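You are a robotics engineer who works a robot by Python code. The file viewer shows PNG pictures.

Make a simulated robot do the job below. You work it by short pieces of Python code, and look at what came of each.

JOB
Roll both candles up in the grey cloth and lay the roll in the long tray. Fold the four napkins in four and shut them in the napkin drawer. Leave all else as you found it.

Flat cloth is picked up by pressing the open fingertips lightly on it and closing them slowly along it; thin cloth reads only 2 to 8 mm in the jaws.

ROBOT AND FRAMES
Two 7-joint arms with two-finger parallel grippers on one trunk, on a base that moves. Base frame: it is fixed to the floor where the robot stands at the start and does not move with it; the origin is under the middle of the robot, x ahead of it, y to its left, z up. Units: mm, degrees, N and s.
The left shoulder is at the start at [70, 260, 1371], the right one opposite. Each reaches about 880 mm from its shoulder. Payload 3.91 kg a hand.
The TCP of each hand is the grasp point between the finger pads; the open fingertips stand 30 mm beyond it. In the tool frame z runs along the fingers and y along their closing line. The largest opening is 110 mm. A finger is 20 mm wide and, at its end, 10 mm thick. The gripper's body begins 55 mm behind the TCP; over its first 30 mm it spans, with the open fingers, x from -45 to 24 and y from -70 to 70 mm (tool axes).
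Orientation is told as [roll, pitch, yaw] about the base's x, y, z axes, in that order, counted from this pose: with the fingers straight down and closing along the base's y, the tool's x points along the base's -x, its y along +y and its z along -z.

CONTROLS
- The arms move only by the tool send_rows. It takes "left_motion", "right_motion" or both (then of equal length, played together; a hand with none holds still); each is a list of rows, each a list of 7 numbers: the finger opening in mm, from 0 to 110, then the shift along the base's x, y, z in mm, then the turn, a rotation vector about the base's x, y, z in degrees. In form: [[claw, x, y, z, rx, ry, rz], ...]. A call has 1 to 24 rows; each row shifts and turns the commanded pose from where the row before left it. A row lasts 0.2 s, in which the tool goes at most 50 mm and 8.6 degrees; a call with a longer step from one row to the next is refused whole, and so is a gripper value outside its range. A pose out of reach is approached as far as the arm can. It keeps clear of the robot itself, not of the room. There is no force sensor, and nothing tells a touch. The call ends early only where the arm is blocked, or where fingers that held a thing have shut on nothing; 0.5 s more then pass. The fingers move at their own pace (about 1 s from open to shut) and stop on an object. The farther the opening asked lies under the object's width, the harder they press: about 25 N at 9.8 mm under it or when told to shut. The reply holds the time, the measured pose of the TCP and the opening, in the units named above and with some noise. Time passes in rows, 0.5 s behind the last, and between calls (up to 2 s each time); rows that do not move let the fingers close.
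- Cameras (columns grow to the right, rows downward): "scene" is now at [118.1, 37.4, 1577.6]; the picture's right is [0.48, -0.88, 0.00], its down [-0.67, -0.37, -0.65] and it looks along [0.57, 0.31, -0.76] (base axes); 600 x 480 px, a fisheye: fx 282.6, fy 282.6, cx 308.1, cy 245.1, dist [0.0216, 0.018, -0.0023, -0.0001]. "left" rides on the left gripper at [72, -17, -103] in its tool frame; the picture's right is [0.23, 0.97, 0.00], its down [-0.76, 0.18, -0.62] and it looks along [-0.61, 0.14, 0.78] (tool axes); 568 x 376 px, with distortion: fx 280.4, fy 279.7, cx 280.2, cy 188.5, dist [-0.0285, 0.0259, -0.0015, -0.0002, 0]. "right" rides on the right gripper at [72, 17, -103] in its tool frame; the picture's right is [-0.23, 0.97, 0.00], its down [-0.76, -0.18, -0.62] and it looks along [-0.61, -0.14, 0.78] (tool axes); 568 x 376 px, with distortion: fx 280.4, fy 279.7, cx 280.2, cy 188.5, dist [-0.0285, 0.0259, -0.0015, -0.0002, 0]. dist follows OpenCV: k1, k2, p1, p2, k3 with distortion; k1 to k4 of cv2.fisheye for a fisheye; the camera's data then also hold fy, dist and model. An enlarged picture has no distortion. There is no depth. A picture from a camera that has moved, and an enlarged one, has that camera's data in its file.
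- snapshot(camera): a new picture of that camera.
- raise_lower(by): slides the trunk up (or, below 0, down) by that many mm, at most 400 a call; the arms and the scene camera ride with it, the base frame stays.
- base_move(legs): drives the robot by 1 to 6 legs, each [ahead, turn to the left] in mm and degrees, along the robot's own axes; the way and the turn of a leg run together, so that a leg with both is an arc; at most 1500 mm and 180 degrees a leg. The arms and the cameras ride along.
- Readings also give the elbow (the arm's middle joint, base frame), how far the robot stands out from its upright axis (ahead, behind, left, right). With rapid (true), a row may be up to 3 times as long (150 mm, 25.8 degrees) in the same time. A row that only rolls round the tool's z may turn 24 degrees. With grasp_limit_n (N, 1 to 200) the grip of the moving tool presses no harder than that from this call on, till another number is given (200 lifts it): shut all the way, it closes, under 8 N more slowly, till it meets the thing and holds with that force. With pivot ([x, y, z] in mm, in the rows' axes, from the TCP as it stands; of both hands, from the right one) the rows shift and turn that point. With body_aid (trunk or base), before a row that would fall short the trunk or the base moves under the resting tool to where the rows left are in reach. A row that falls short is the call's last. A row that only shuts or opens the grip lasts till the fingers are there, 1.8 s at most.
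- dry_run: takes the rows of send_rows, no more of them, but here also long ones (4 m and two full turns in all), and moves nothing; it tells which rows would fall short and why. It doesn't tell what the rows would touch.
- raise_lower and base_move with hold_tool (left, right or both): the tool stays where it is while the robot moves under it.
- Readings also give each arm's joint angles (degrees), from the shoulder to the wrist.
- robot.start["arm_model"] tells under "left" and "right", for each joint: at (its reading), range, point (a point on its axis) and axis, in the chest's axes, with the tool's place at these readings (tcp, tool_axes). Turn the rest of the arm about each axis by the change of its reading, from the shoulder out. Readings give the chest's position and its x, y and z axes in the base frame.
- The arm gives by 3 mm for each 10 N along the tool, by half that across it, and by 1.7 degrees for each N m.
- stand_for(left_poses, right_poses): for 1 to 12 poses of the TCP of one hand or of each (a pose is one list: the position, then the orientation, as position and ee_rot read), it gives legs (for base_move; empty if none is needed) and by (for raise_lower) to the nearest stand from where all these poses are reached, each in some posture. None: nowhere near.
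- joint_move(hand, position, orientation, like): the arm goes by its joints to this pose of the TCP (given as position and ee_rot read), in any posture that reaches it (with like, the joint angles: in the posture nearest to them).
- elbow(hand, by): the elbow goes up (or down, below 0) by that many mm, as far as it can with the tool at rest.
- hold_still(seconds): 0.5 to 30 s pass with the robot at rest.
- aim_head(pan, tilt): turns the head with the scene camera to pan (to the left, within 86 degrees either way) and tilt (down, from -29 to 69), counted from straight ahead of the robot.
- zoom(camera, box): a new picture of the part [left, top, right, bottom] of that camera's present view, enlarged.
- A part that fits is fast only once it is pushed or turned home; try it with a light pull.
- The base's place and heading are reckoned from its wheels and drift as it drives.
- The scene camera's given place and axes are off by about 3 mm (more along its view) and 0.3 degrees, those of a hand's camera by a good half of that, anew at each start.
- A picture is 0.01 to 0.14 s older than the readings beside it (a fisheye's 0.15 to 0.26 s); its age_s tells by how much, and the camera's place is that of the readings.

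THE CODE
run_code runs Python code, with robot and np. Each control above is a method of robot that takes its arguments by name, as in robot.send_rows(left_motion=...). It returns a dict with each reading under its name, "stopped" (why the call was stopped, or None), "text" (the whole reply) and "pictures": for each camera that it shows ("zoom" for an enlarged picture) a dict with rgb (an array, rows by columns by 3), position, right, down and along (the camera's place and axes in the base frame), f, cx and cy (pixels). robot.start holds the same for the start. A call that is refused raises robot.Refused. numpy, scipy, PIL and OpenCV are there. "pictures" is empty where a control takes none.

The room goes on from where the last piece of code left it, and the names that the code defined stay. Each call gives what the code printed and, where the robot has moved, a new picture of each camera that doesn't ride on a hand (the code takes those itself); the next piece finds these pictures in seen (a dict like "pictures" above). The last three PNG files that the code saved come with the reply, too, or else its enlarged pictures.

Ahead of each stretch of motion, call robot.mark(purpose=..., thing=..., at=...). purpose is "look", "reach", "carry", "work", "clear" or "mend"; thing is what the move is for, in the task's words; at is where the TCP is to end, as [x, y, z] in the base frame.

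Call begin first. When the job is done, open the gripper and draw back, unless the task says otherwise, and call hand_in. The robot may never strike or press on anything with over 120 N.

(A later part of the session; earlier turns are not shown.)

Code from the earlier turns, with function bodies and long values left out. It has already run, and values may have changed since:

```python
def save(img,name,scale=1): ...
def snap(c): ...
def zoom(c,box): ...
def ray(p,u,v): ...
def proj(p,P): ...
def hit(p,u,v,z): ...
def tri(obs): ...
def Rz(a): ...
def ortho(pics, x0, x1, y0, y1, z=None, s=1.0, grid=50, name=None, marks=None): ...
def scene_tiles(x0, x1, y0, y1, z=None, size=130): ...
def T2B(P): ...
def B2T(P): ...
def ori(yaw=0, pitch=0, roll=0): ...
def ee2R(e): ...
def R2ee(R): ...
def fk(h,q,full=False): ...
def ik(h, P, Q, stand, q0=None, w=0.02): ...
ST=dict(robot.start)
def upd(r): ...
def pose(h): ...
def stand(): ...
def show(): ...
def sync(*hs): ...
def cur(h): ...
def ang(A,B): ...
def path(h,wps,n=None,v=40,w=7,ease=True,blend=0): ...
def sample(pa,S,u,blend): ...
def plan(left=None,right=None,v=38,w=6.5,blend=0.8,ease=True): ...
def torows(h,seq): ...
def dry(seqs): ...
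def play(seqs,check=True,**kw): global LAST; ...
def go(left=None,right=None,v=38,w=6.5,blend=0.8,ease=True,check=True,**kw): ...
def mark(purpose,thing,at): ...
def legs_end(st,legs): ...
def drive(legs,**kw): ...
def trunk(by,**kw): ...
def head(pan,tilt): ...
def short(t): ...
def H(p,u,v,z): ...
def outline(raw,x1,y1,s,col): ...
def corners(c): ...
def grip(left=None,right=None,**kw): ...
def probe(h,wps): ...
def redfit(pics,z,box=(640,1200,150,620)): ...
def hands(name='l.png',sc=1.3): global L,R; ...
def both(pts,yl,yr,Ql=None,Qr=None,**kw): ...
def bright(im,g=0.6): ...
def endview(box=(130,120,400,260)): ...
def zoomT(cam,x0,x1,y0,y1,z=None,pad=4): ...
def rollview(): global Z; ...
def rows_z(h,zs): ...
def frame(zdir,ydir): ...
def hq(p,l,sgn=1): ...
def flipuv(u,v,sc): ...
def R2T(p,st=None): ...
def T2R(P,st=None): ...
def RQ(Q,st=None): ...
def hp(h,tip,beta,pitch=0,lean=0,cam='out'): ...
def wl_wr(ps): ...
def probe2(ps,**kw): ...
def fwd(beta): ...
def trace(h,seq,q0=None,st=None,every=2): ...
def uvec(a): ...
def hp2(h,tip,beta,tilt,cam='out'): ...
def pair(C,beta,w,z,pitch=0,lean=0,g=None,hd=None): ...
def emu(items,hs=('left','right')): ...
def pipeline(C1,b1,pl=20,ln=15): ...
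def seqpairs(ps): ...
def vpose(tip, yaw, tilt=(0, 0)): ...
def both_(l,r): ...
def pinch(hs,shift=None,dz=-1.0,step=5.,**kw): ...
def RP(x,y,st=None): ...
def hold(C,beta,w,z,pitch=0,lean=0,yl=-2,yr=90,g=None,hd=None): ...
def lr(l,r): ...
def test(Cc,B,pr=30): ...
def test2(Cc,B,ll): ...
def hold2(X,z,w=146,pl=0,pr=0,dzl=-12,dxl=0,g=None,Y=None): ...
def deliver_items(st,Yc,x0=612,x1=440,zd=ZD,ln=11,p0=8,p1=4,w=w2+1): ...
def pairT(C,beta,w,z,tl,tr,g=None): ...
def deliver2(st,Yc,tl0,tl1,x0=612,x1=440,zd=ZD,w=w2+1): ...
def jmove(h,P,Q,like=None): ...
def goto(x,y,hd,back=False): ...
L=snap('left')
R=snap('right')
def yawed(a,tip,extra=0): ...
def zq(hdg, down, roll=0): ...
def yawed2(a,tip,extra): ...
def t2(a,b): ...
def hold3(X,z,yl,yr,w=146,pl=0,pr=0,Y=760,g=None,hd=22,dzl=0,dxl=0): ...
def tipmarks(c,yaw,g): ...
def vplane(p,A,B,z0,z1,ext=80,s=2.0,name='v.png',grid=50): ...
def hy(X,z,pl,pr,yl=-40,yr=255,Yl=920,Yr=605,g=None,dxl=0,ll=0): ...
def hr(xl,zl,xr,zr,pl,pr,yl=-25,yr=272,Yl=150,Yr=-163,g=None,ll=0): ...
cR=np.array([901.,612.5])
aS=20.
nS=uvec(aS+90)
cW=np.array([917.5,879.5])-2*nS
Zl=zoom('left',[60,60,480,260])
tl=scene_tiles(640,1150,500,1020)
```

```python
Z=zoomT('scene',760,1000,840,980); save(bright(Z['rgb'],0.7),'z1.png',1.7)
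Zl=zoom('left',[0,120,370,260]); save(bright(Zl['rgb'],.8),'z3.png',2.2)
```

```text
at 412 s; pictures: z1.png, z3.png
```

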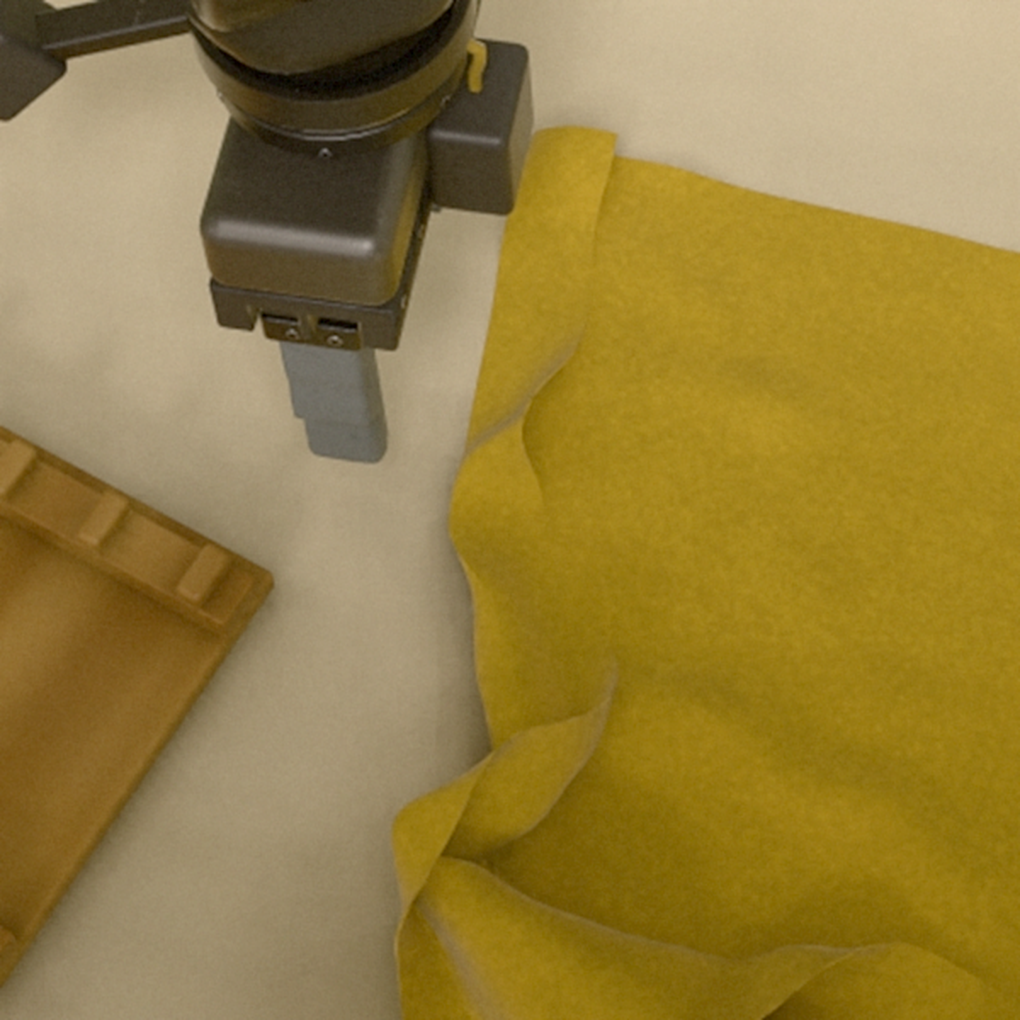

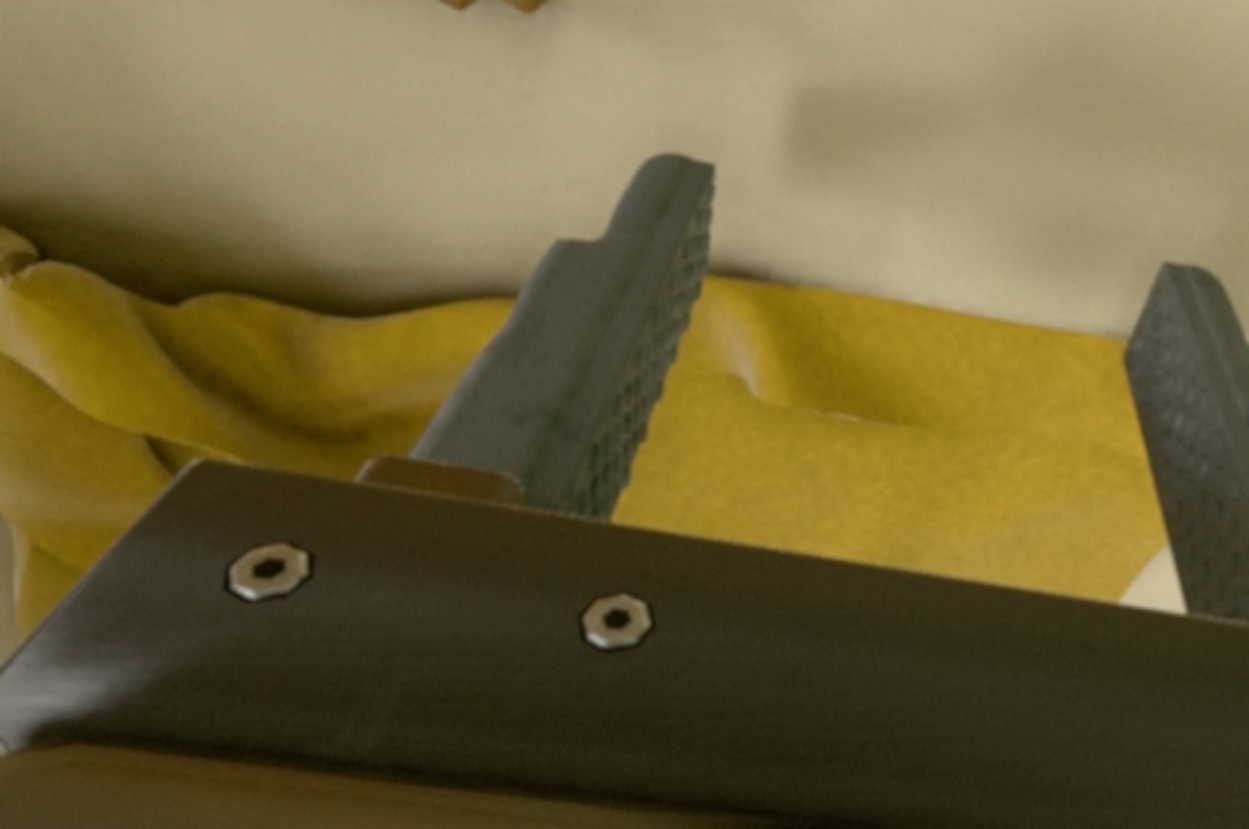

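```python
aS=26.; uS=uvec(aS); nS=uvec(aS+90)
c0=np.array([843.,881.])
mark('mend','yellow napkin (open the turned-in edge)',vpose([*(c0+50*nS),805],aS-90)[0])
go(left=[vpose([*(c0+10*nS+15*uS),842],aS-90)+(84,),vpose([*(c0-28*nS),830],aS-90)+(84,),vpose([*(c0-28*nS),804.5],aS-90)+(84,)],v=26,blend=0.5)
print(pose('left')[0]-cur('left')[0])
hands()
Z=zoomT('scene',740,1000,800,980); save(bright(Z['rgb'],0.7),'z1.png',1.4)
```

```text
[-0.29  0.76  0.8 ]
at 414 s; pictures: scene, l.png, z1.png
```

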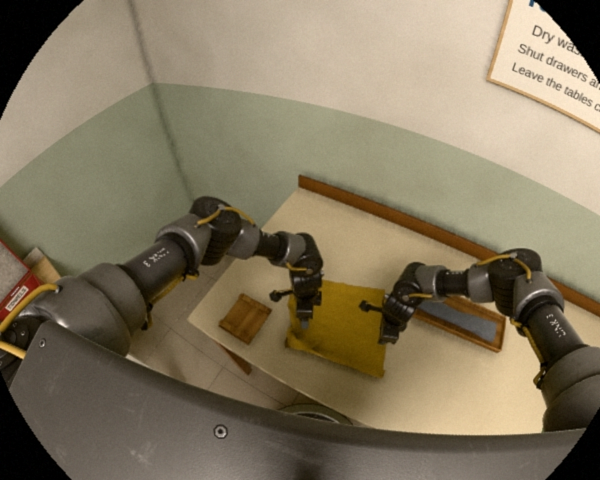

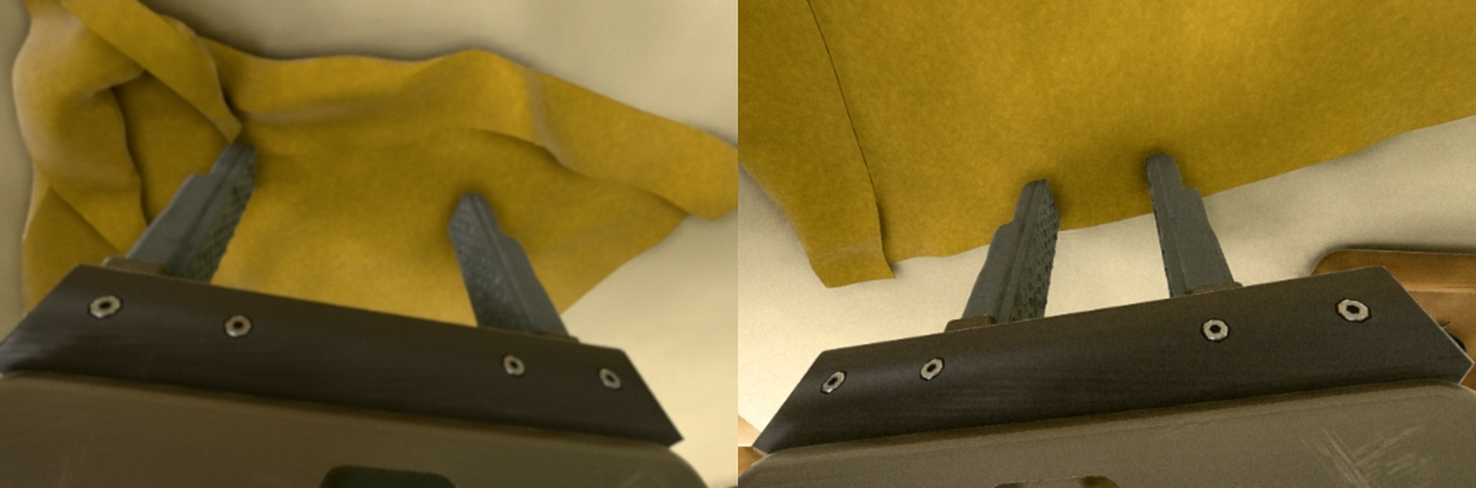

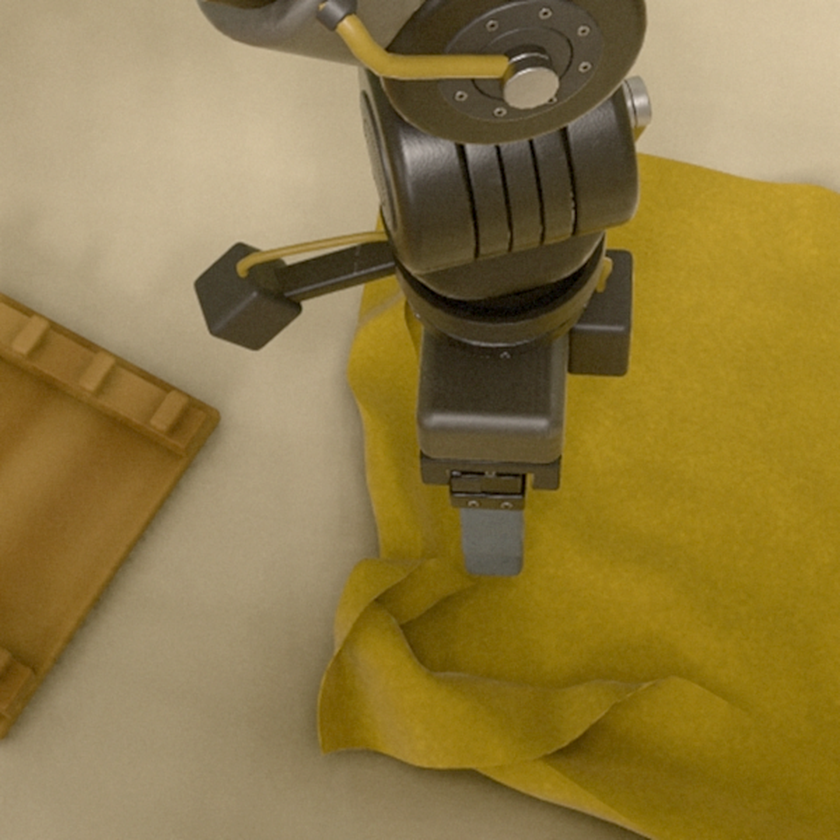

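```python
go(left=[vpose([*(c0-20*nS+3*uS),803.0],aS-90)+(84,),vpose([*(c0+52*nS+3*uS),803.0],aS-90)+(84,)],right=[vpose([*cR,799.8],286)+(40,)]*2,v=10,blend=0.3)
hands()
Z=zoomT('scene',740,1000,800,980); save(bright(Z['rgb'],0.7),'z1.png',1.4)
```

```text
at 416 s; pictures: scene, l.png, z1.png
```

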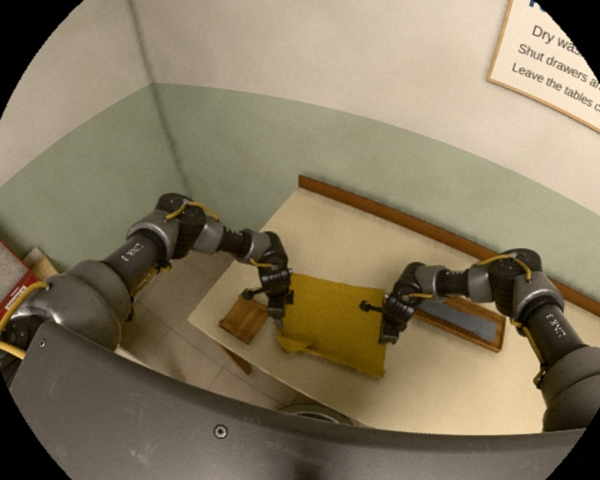

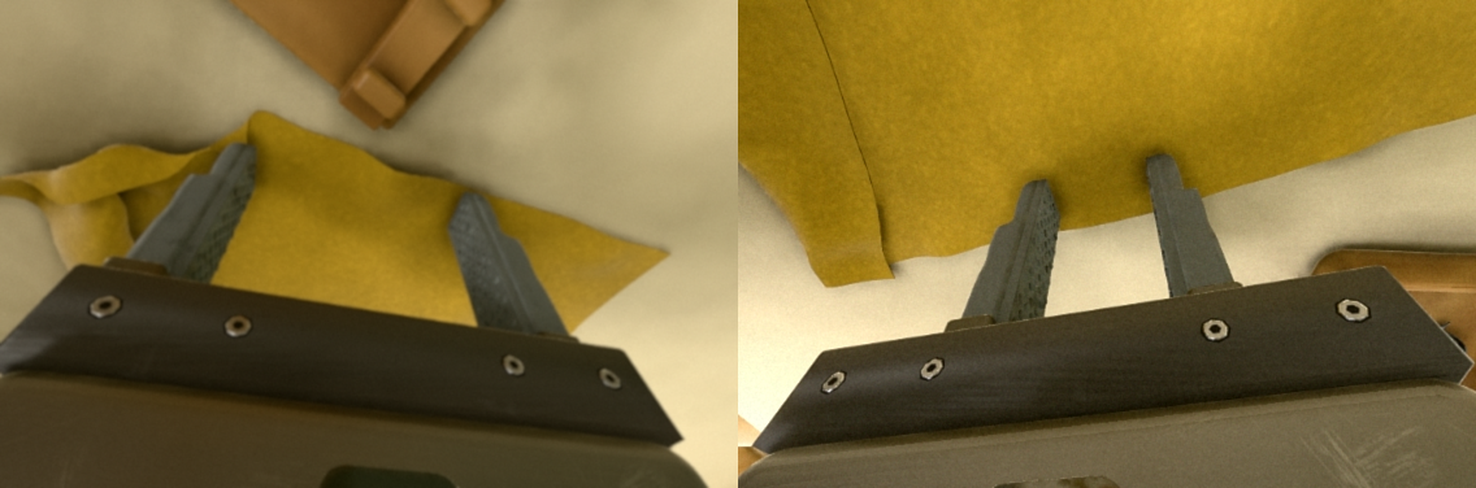

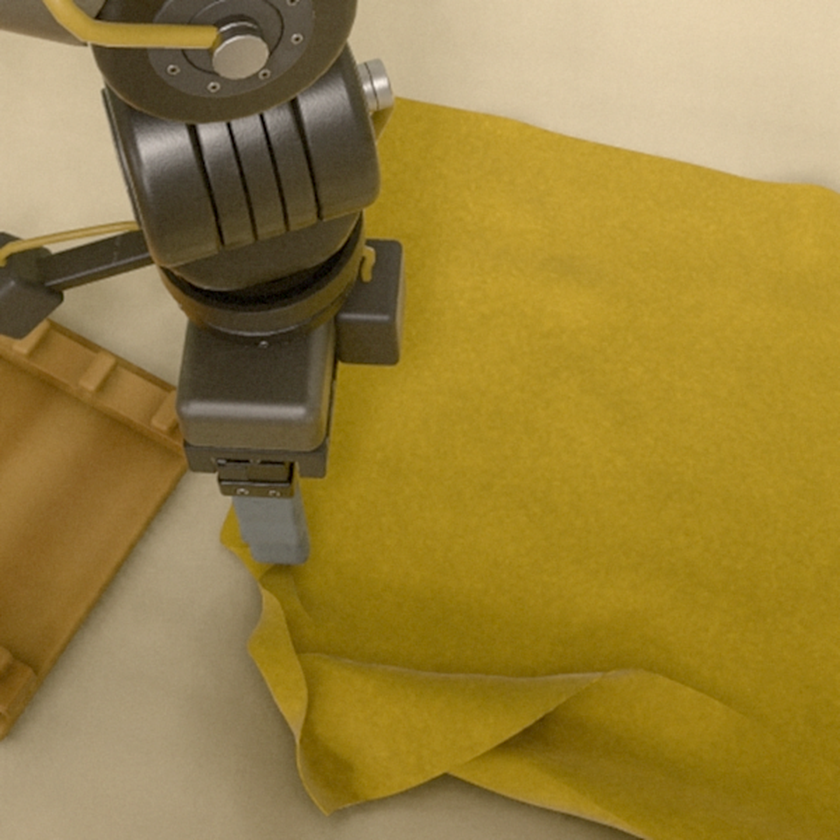

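```python
tl=scene_tiles(640,1150,500,1020)
Zl=zoom('left',[120,60,540,260])
ortho([Zl],720,1000,860,1020,z=802,s=4,grid=10,name='o2.png',marks=tipmarks(cur('left')[0],aS-90,84))
raw=ortho(tl,640,1150,500,1020,s=1.8,name='o.png',grid=50)
print('G',H(L,668/1.3,252/1.3,802))
ortho([R],760,1080,520,720,z=802,s=3,grid=10,name='o3.png',marks=tipmarks(cR,286,40))
```

```text
G [961.97 992.31 802.  ]
at 416 s; pictures: o2.png, o.png, o3.png
```

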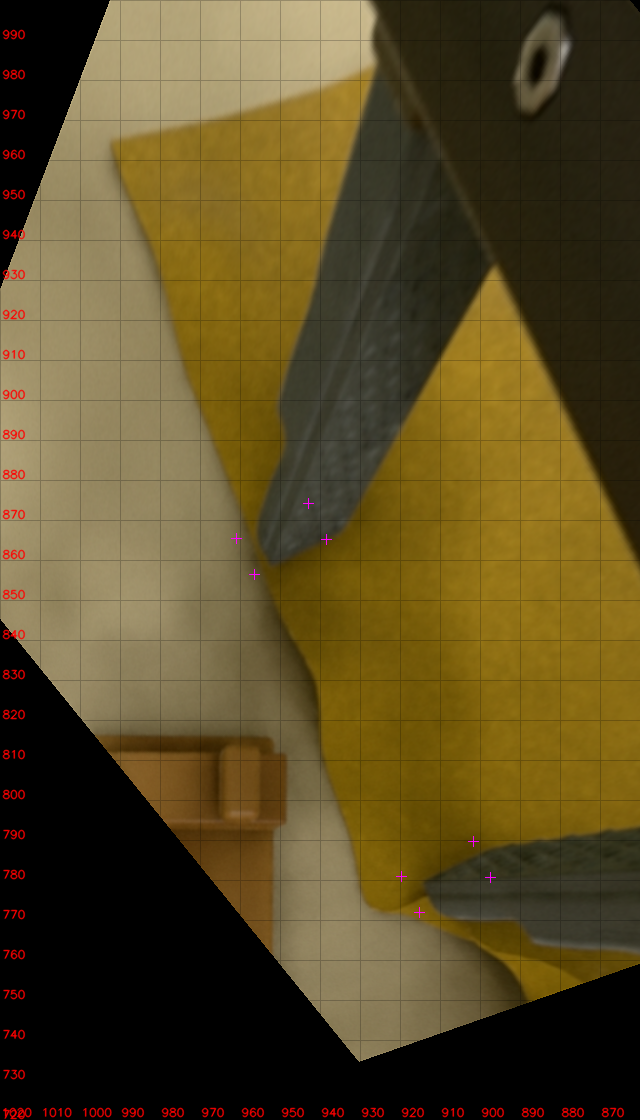

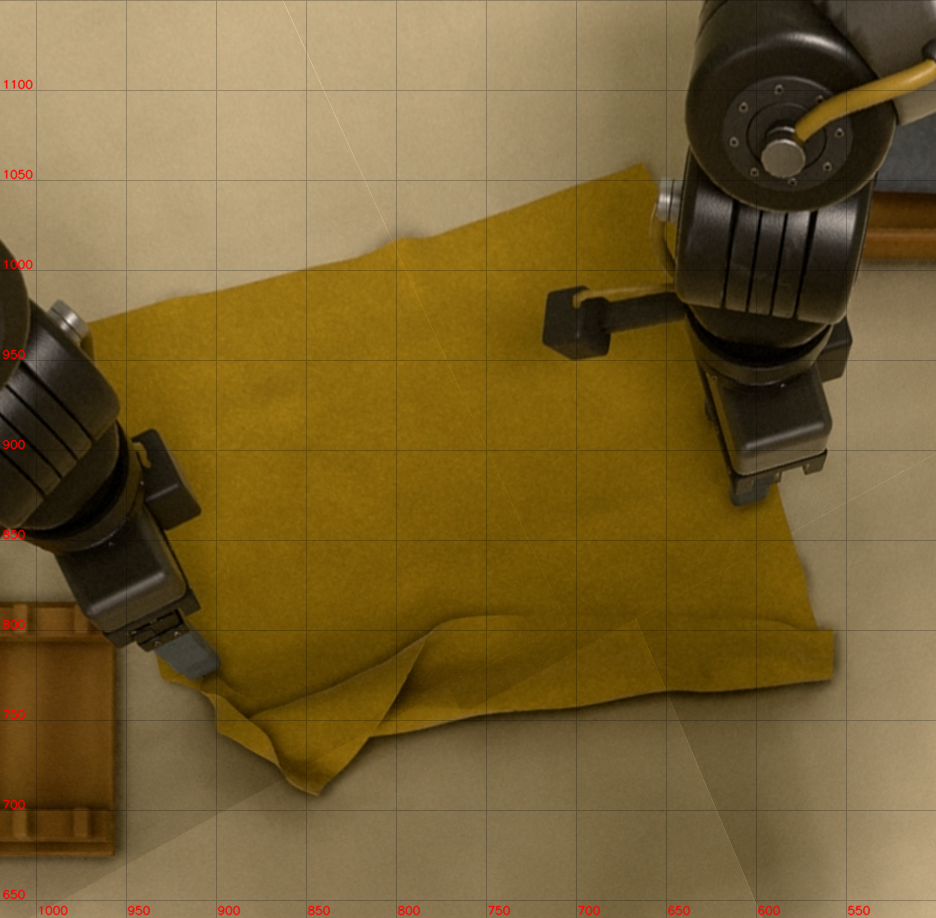

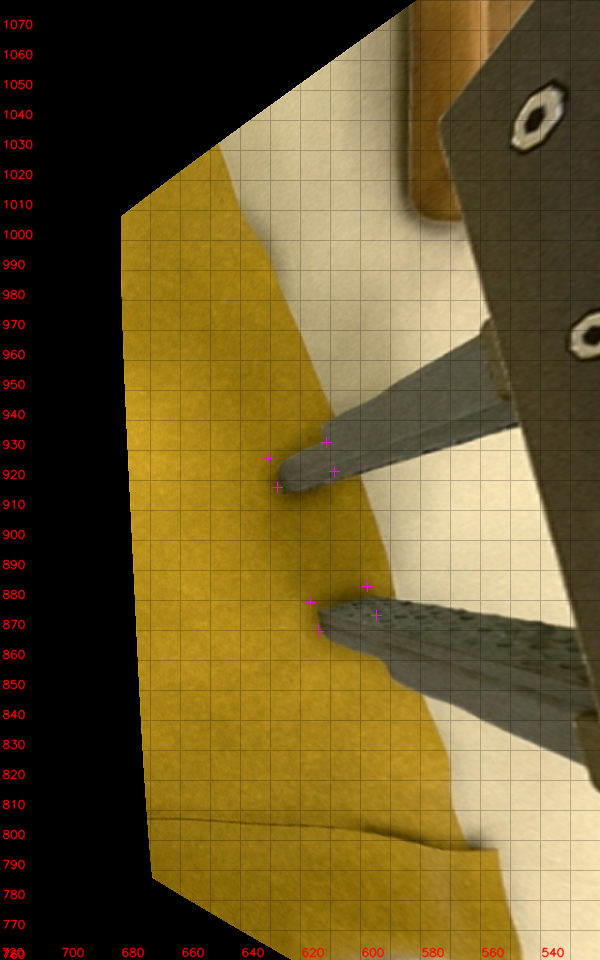

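```python
cL=np.array([814.,923.])
mark('reach','middle of the yellow napkin\'s side edges',vpose([*cL,800],-72)[0])
go(left=[vpose([*(cL+[4,3]),808],-68)+(55,),vpose([*cL,807],-72)+(38,),vpose([*cL,806],-72)+(38,)],v=6,ease=False)
go(left=[vpose([*cL,799.8],-72)+(38,)],v=5)
for h in('left','right'): print(h,pose(h)[0]-cur(h)[0],ST[h+'_gripper_width'])
mark('work','yellow napkin (first fold)',cur('left')[0])
ok=pinch(['left','right']); print(ok)
hands()
```

```text
left [0.1  0.75 1.6 ] 38.3
right [-1.06 -0.31  1.6 ] 38.9
left off by [-0.1 -0.5  2.5]
right off by [-1.8  0.5  2.6]
{'left': (4.0, [-0.1, -0.5, 2.5]), 'right': (2.0, [-1.8, 0.5, 2.6])}
True
at 425 s; pictures: scene, l.png
```

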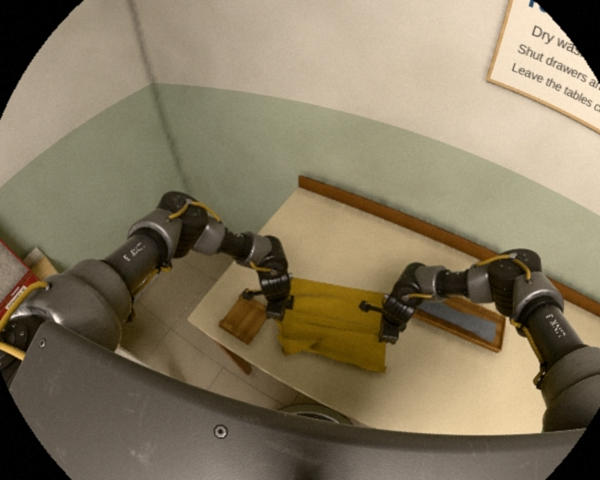

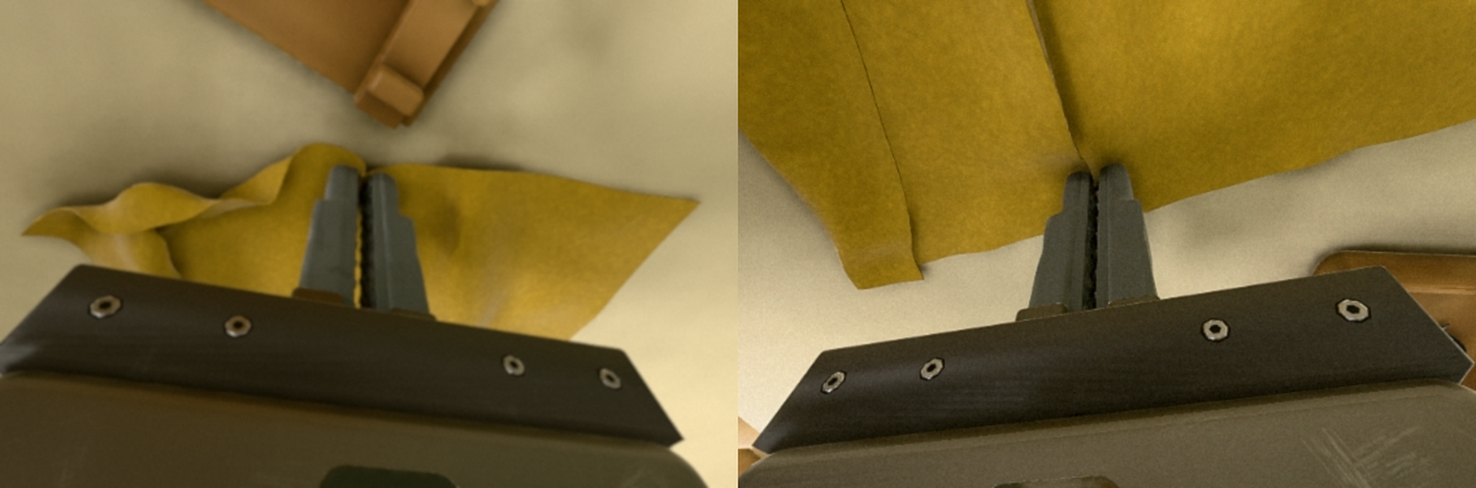

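```python
def pairY(C,beta,w,z,pl=0,pr=0,g=None,dl=-178,dr=180):
    u=uvec(beta); hd=stand()[2]; C=np.array(C,float)
    return {'left':vpose([*(C+w*u),z],beta+dl,pl*uvec(hd))+(g,),'right':vpose([*(C-w*u),z],beta+dr,pr*uvec(hd))+(g,)}
C0=(cL+cR)/2; b0=np.degrees(np.arctan2(*(cL-cR)[::-1])); w0=np.linalg.norm(cL-cR)/2; print(C0,b0,w0)
ps=[pairY(C0,b0,w0-.5,840),pairY(C0+[20,-5],b0-6,w0-.5,940,5,5),pairY([925,755],88,w0-.5,1000,12,10)]
print(probe2(ps))
mark('work','yellow napkin (first fold)',ps[-1]['left'][0])
go(**wl_wr(ps),v=26)
show(); hands()
Z=zoom('scene',[260,220,440,400])
_=vplane(Z,[925+5.6,755+161],[925-5.6,755-161],760,1060,s=2.4)
```

```text
[857.5  767.75] 105.65251267811894 161.22906840889456
OK
left [ 925.   913.7 1030.3] z-axis [ 0.2   0.06 -0.98] y-axis [ 0.98 -0.01  0.2 ] w 1.6 q [89, 14, -120, 88, -57, -12, 58] elb [ 751. 1060. 1409.]
right [ 913.8  592.  1030.6] z-axis [ 0.16  0.05 -0.99] y-axis [ 0.99 -0.04  0.16] w 2.0 q [86, 23, -115, 112, -66, -23, -75] elb [ 940.  377. 1391.]
stand [ 420.5  620.7   16.8 1428.1] out [620.0, 280.0, 400.0, 460.0] t 427.8 stopped None 03:55
at 429 s; pictures: scene, l.png, v.png
```

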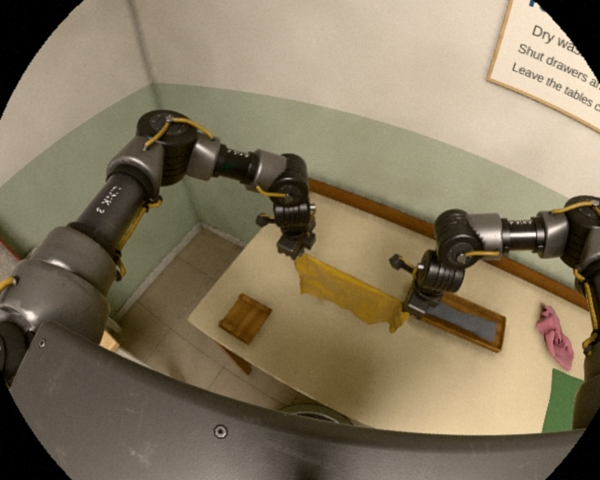

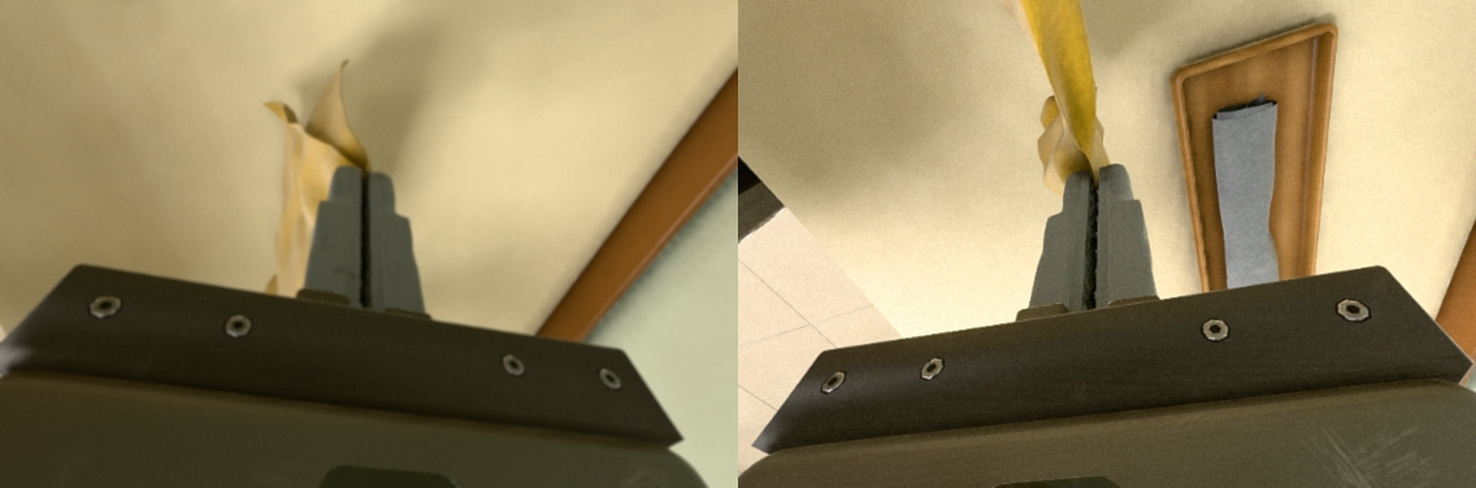

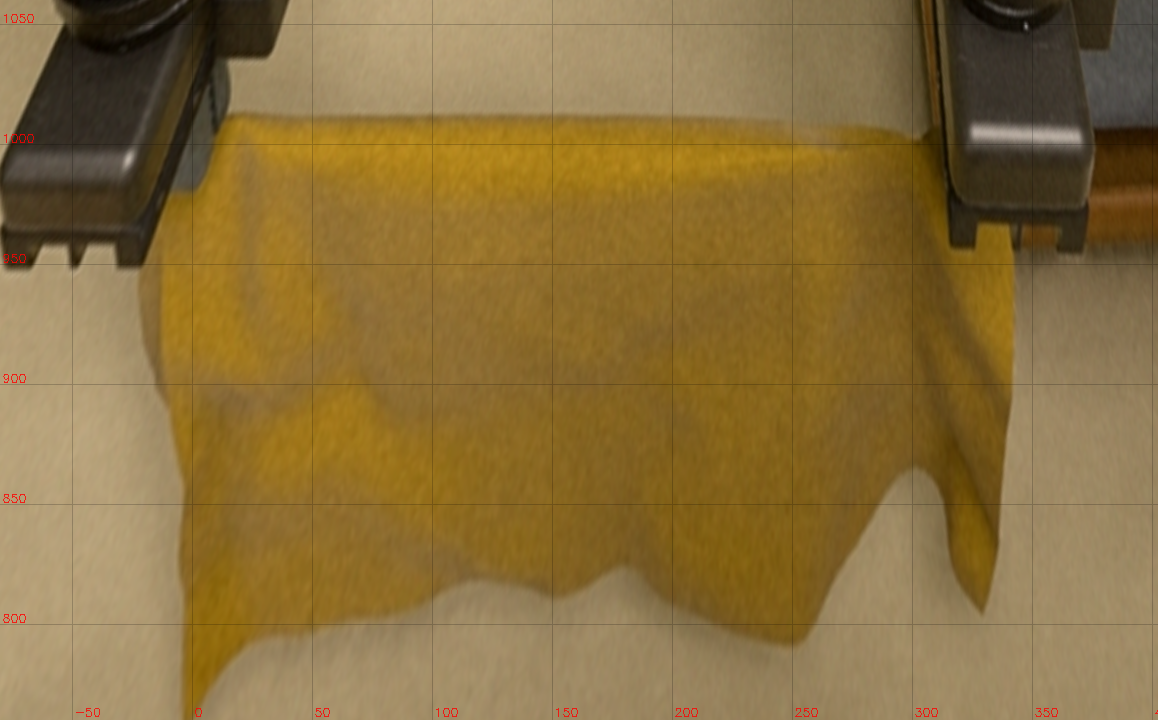

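```python
b1=80; f1_=fwd(b1); Cf=np.array([745.,745.]); w=w0-1
psl=[pairY(Cf+215*f1_,b1+2,w,984,14,12),pairY(Cf+205*f1_,b1,w,972,14,12),pairY(Cf+145*f1_,b1,w,935,10,8),pairY(Cf+15*f1_,b1,w,822,0,0),pairY(Cf,b1,w,807,0,0)]
print(probe2(psl))
Cs=Cf+74*f1_; s0=stand()
for zc in (1428,1370):
    st=(s0[0],s0[1],s0[2],zc)
    it=[(s0,psl[-1]),(st,pair(Cs,b1+45,120,860,0,8)),(st,pair(Cs,b1+90,72,830,0,11)),(st,pair(Cs,b1+90,72,801,0,11)),(s0,pair(Cs,b1+90,72,990,10,11))]
    print(zc,emu(it))
```

```text
OK
1428 left hand would fall short: row 5 (row 5: joint 5, 7 at its end (1 is at the shoulder); short by 70.0 mm and 4.0 degrees; another posture of the arm reaches the last pose
1370 left hand would fall short: row 5 (row 5: joint 5, 7 at its end (1 is at the shoulder); short by 64.0 mm and 5.0 degrees; another posture of the arm reaches the last pose
at 429 s; pictures: scene
```

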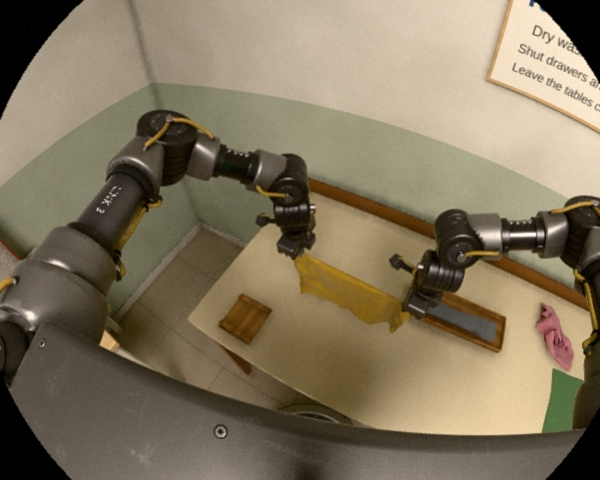

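```python
mark('work','yellow napkin (first fold)',psl[-1]['left'][0])
go(**wl_wr(psl),v=24)
hands()
tl=scene_tiles(660,1020,520,980)
raw=ortho(tl,660,1020,520,980,s=2.1,name='o.png',grid=25)
```

```text
at 433 s; pictures: scene, l.png, o.png
```

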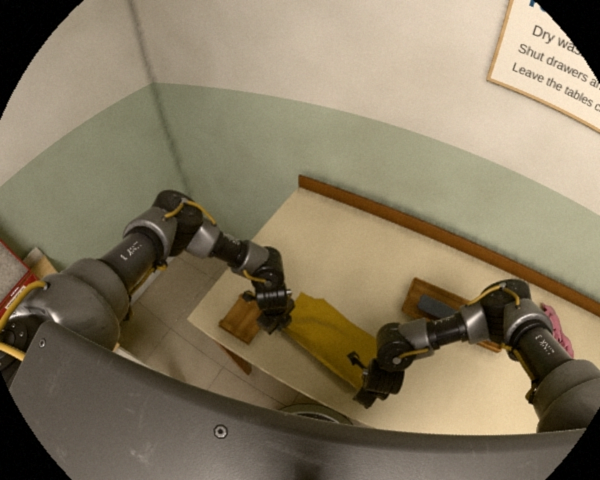

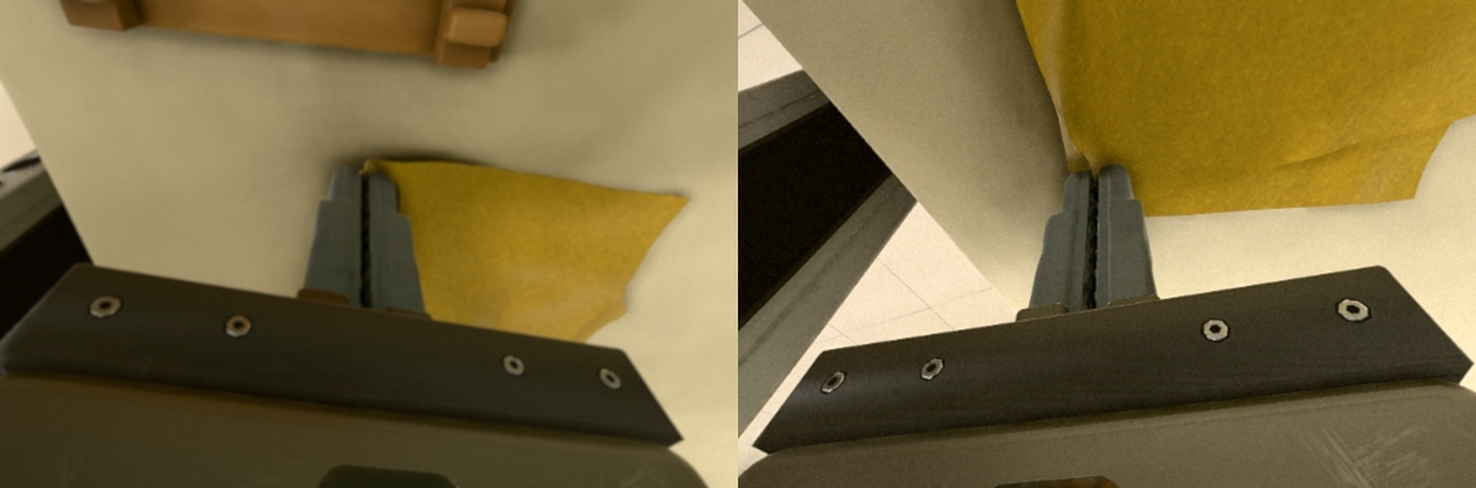

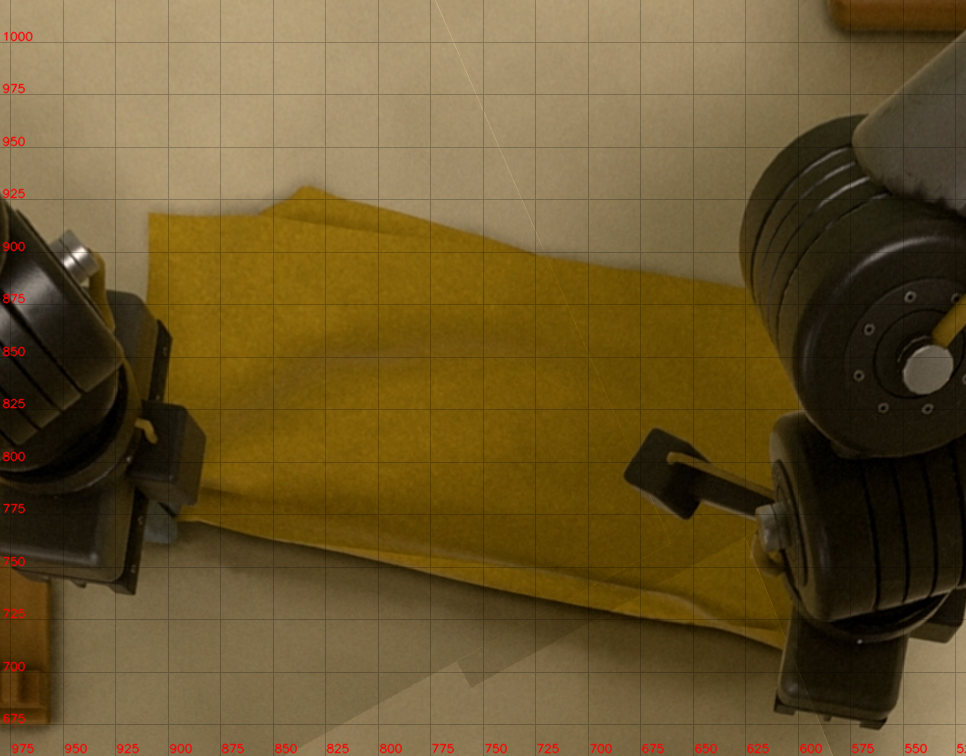

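```python
Z=zoomT('scene',830,950,700,930); save(bright(Z['rgb'],0.7),'z1.png',1.6)
Zl=zoom('left',[270,100,560,290]); save(bright(Zl['rgb'],.8),'z3.png',1.6)
ortho([snap('right')],690,930,540,720,z=803,s=4,grid=10,name='o3.png')
```

```text
at 433 s; pictures: z1.png, z3.png, o3.png
```

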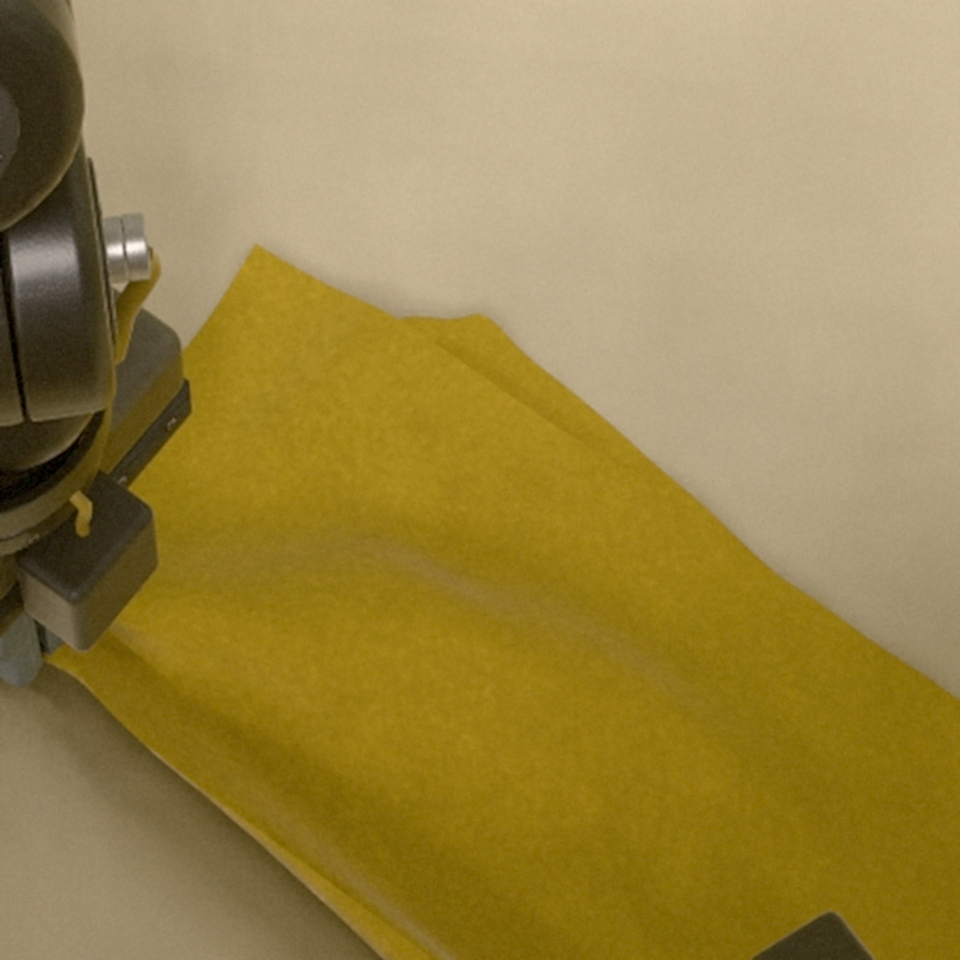

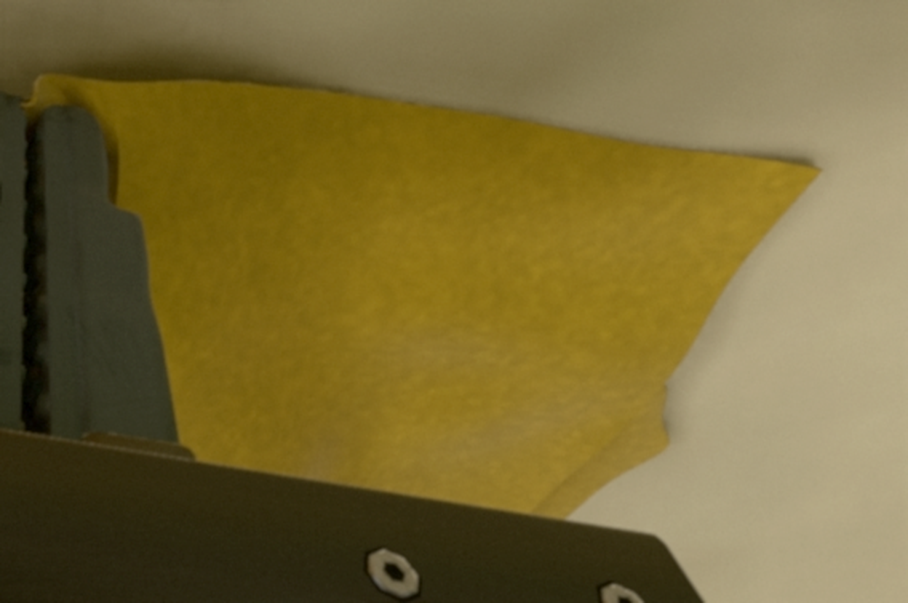

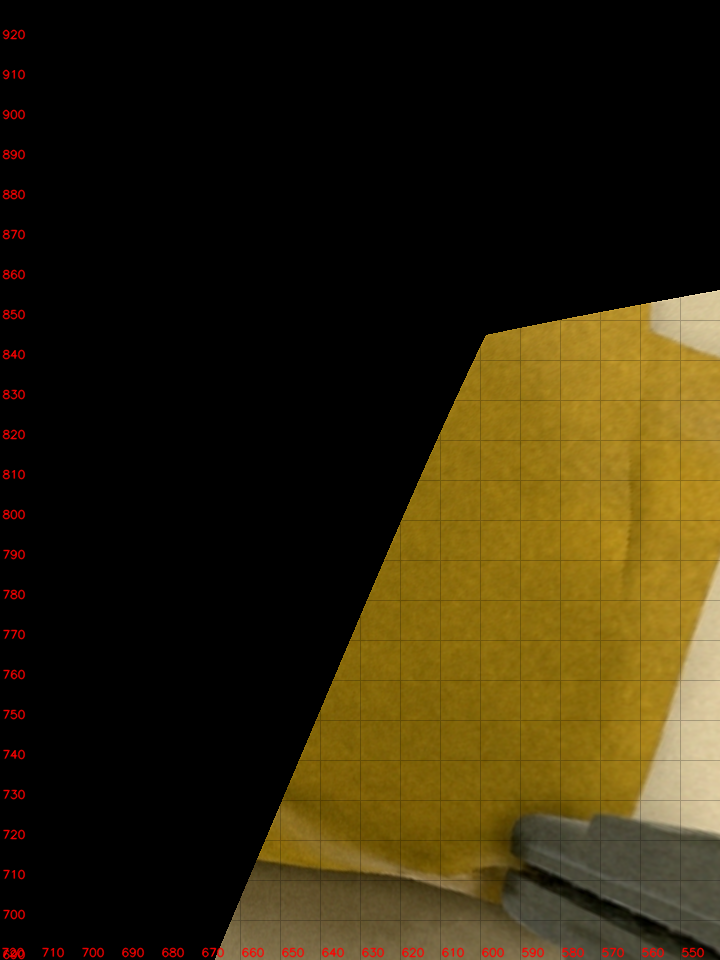

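```python
Pr,Qr,_=cur('right'); cD2=np.array([788.,592.])
mark('work','yellow napkin (square the first fold)',vpose([*(cD2+[-52,-8]),802],264)[0])
grip(right=26)
go(right=[(Pr+[0,0,26],Qr,24),vpose([*cD2,826],264)+(16,),vpose([*cD2,806],264)+(16,),vpose([*cD2,801.0],264)+(16,)],v=20,blend=0.5)
print(pose('right')[0]-cur('right')[0])
R=snap('right'); ortho([R],660,930,500,720,z=803,s=3.5,grid=10,name='o3.png')
tl=scene_tiles(660,1020,500,980)
raw=ortho(tl,660,1020,500,980,s=2.0,name='o.png',grid=25)
```

```text
[-0.84 -0.56  0.9 ]
at 436 s; pictures: scene, o3.png, o.png
```

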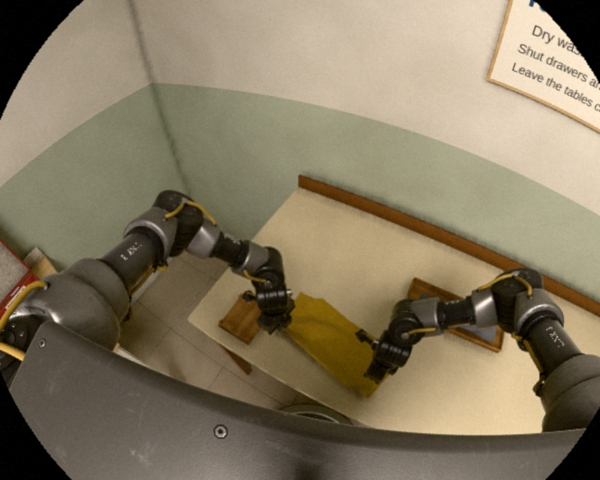

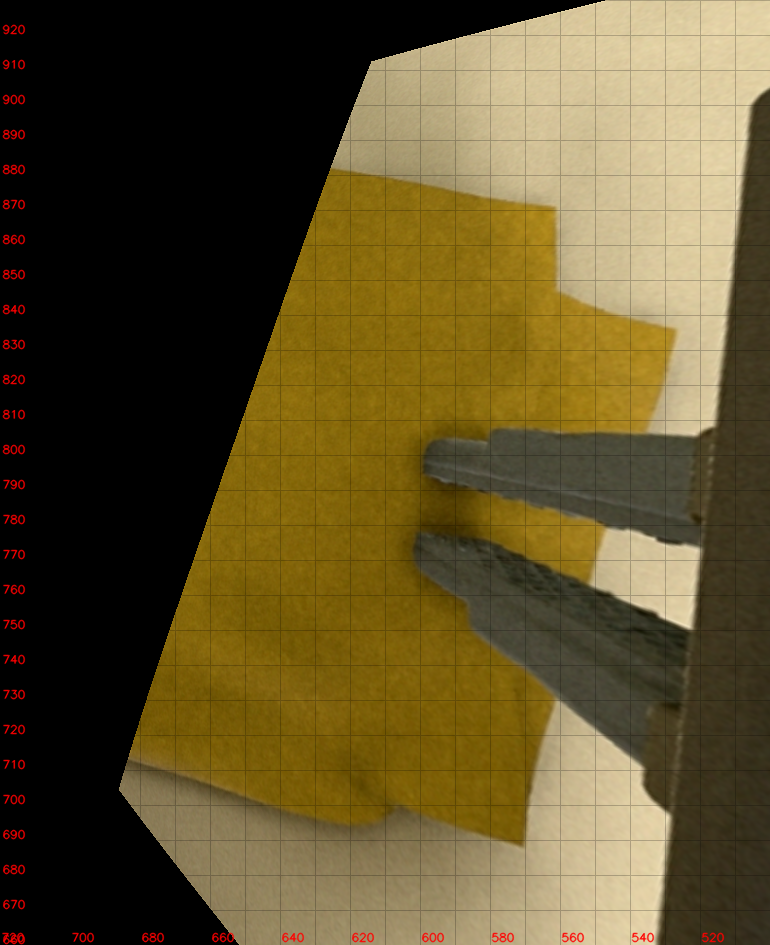

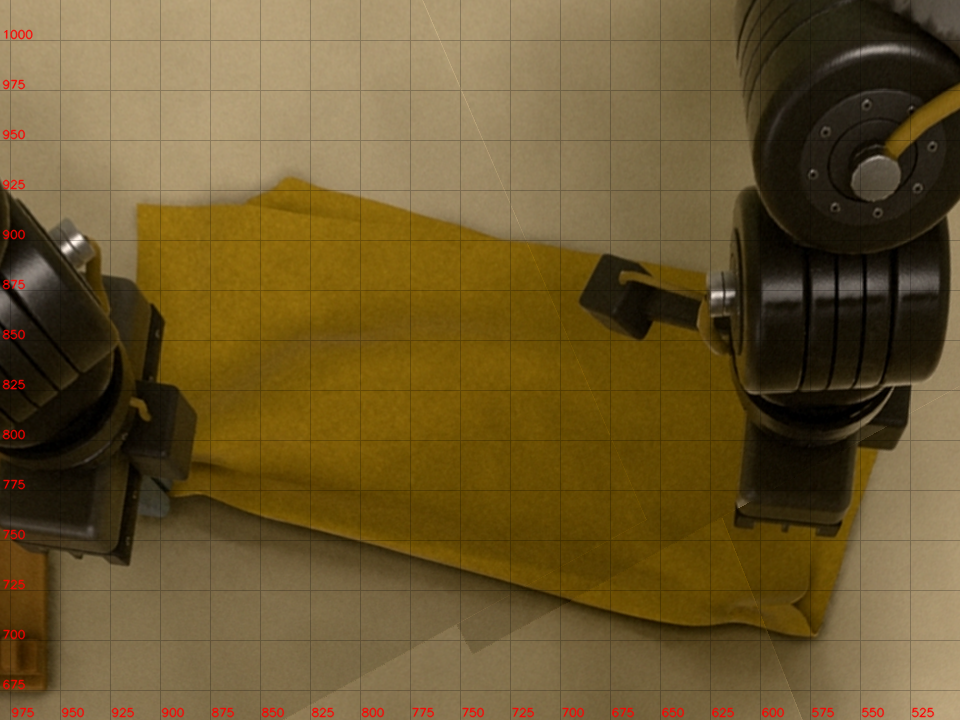

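```python
go(right=[vpose([*cD2,800.2],264)+(16,)],v=5)
print(pose('right')[0]-cur('right')[0])
go(right=[vpose([*(cD2+[-47,-20]),800.2],256)+(16,)],v=8)
print(pose('right')[0]-cur('right')[0])
R=snap('right'); ortho([R],640,930,490,720,z=803,s=3.3,grid=10,name='o3.png')
tl=scene_tiles(640,1000,500,980)
raw=ortho(tl,640,1000,500,980,s=2.0,name='o.png',grid=25)
```

```text
[-0.88 -0.65  1.6 ]
[-0.17  0.37  1.6 ]
at 438 s; pictures: scene, o3.png, o.png
```

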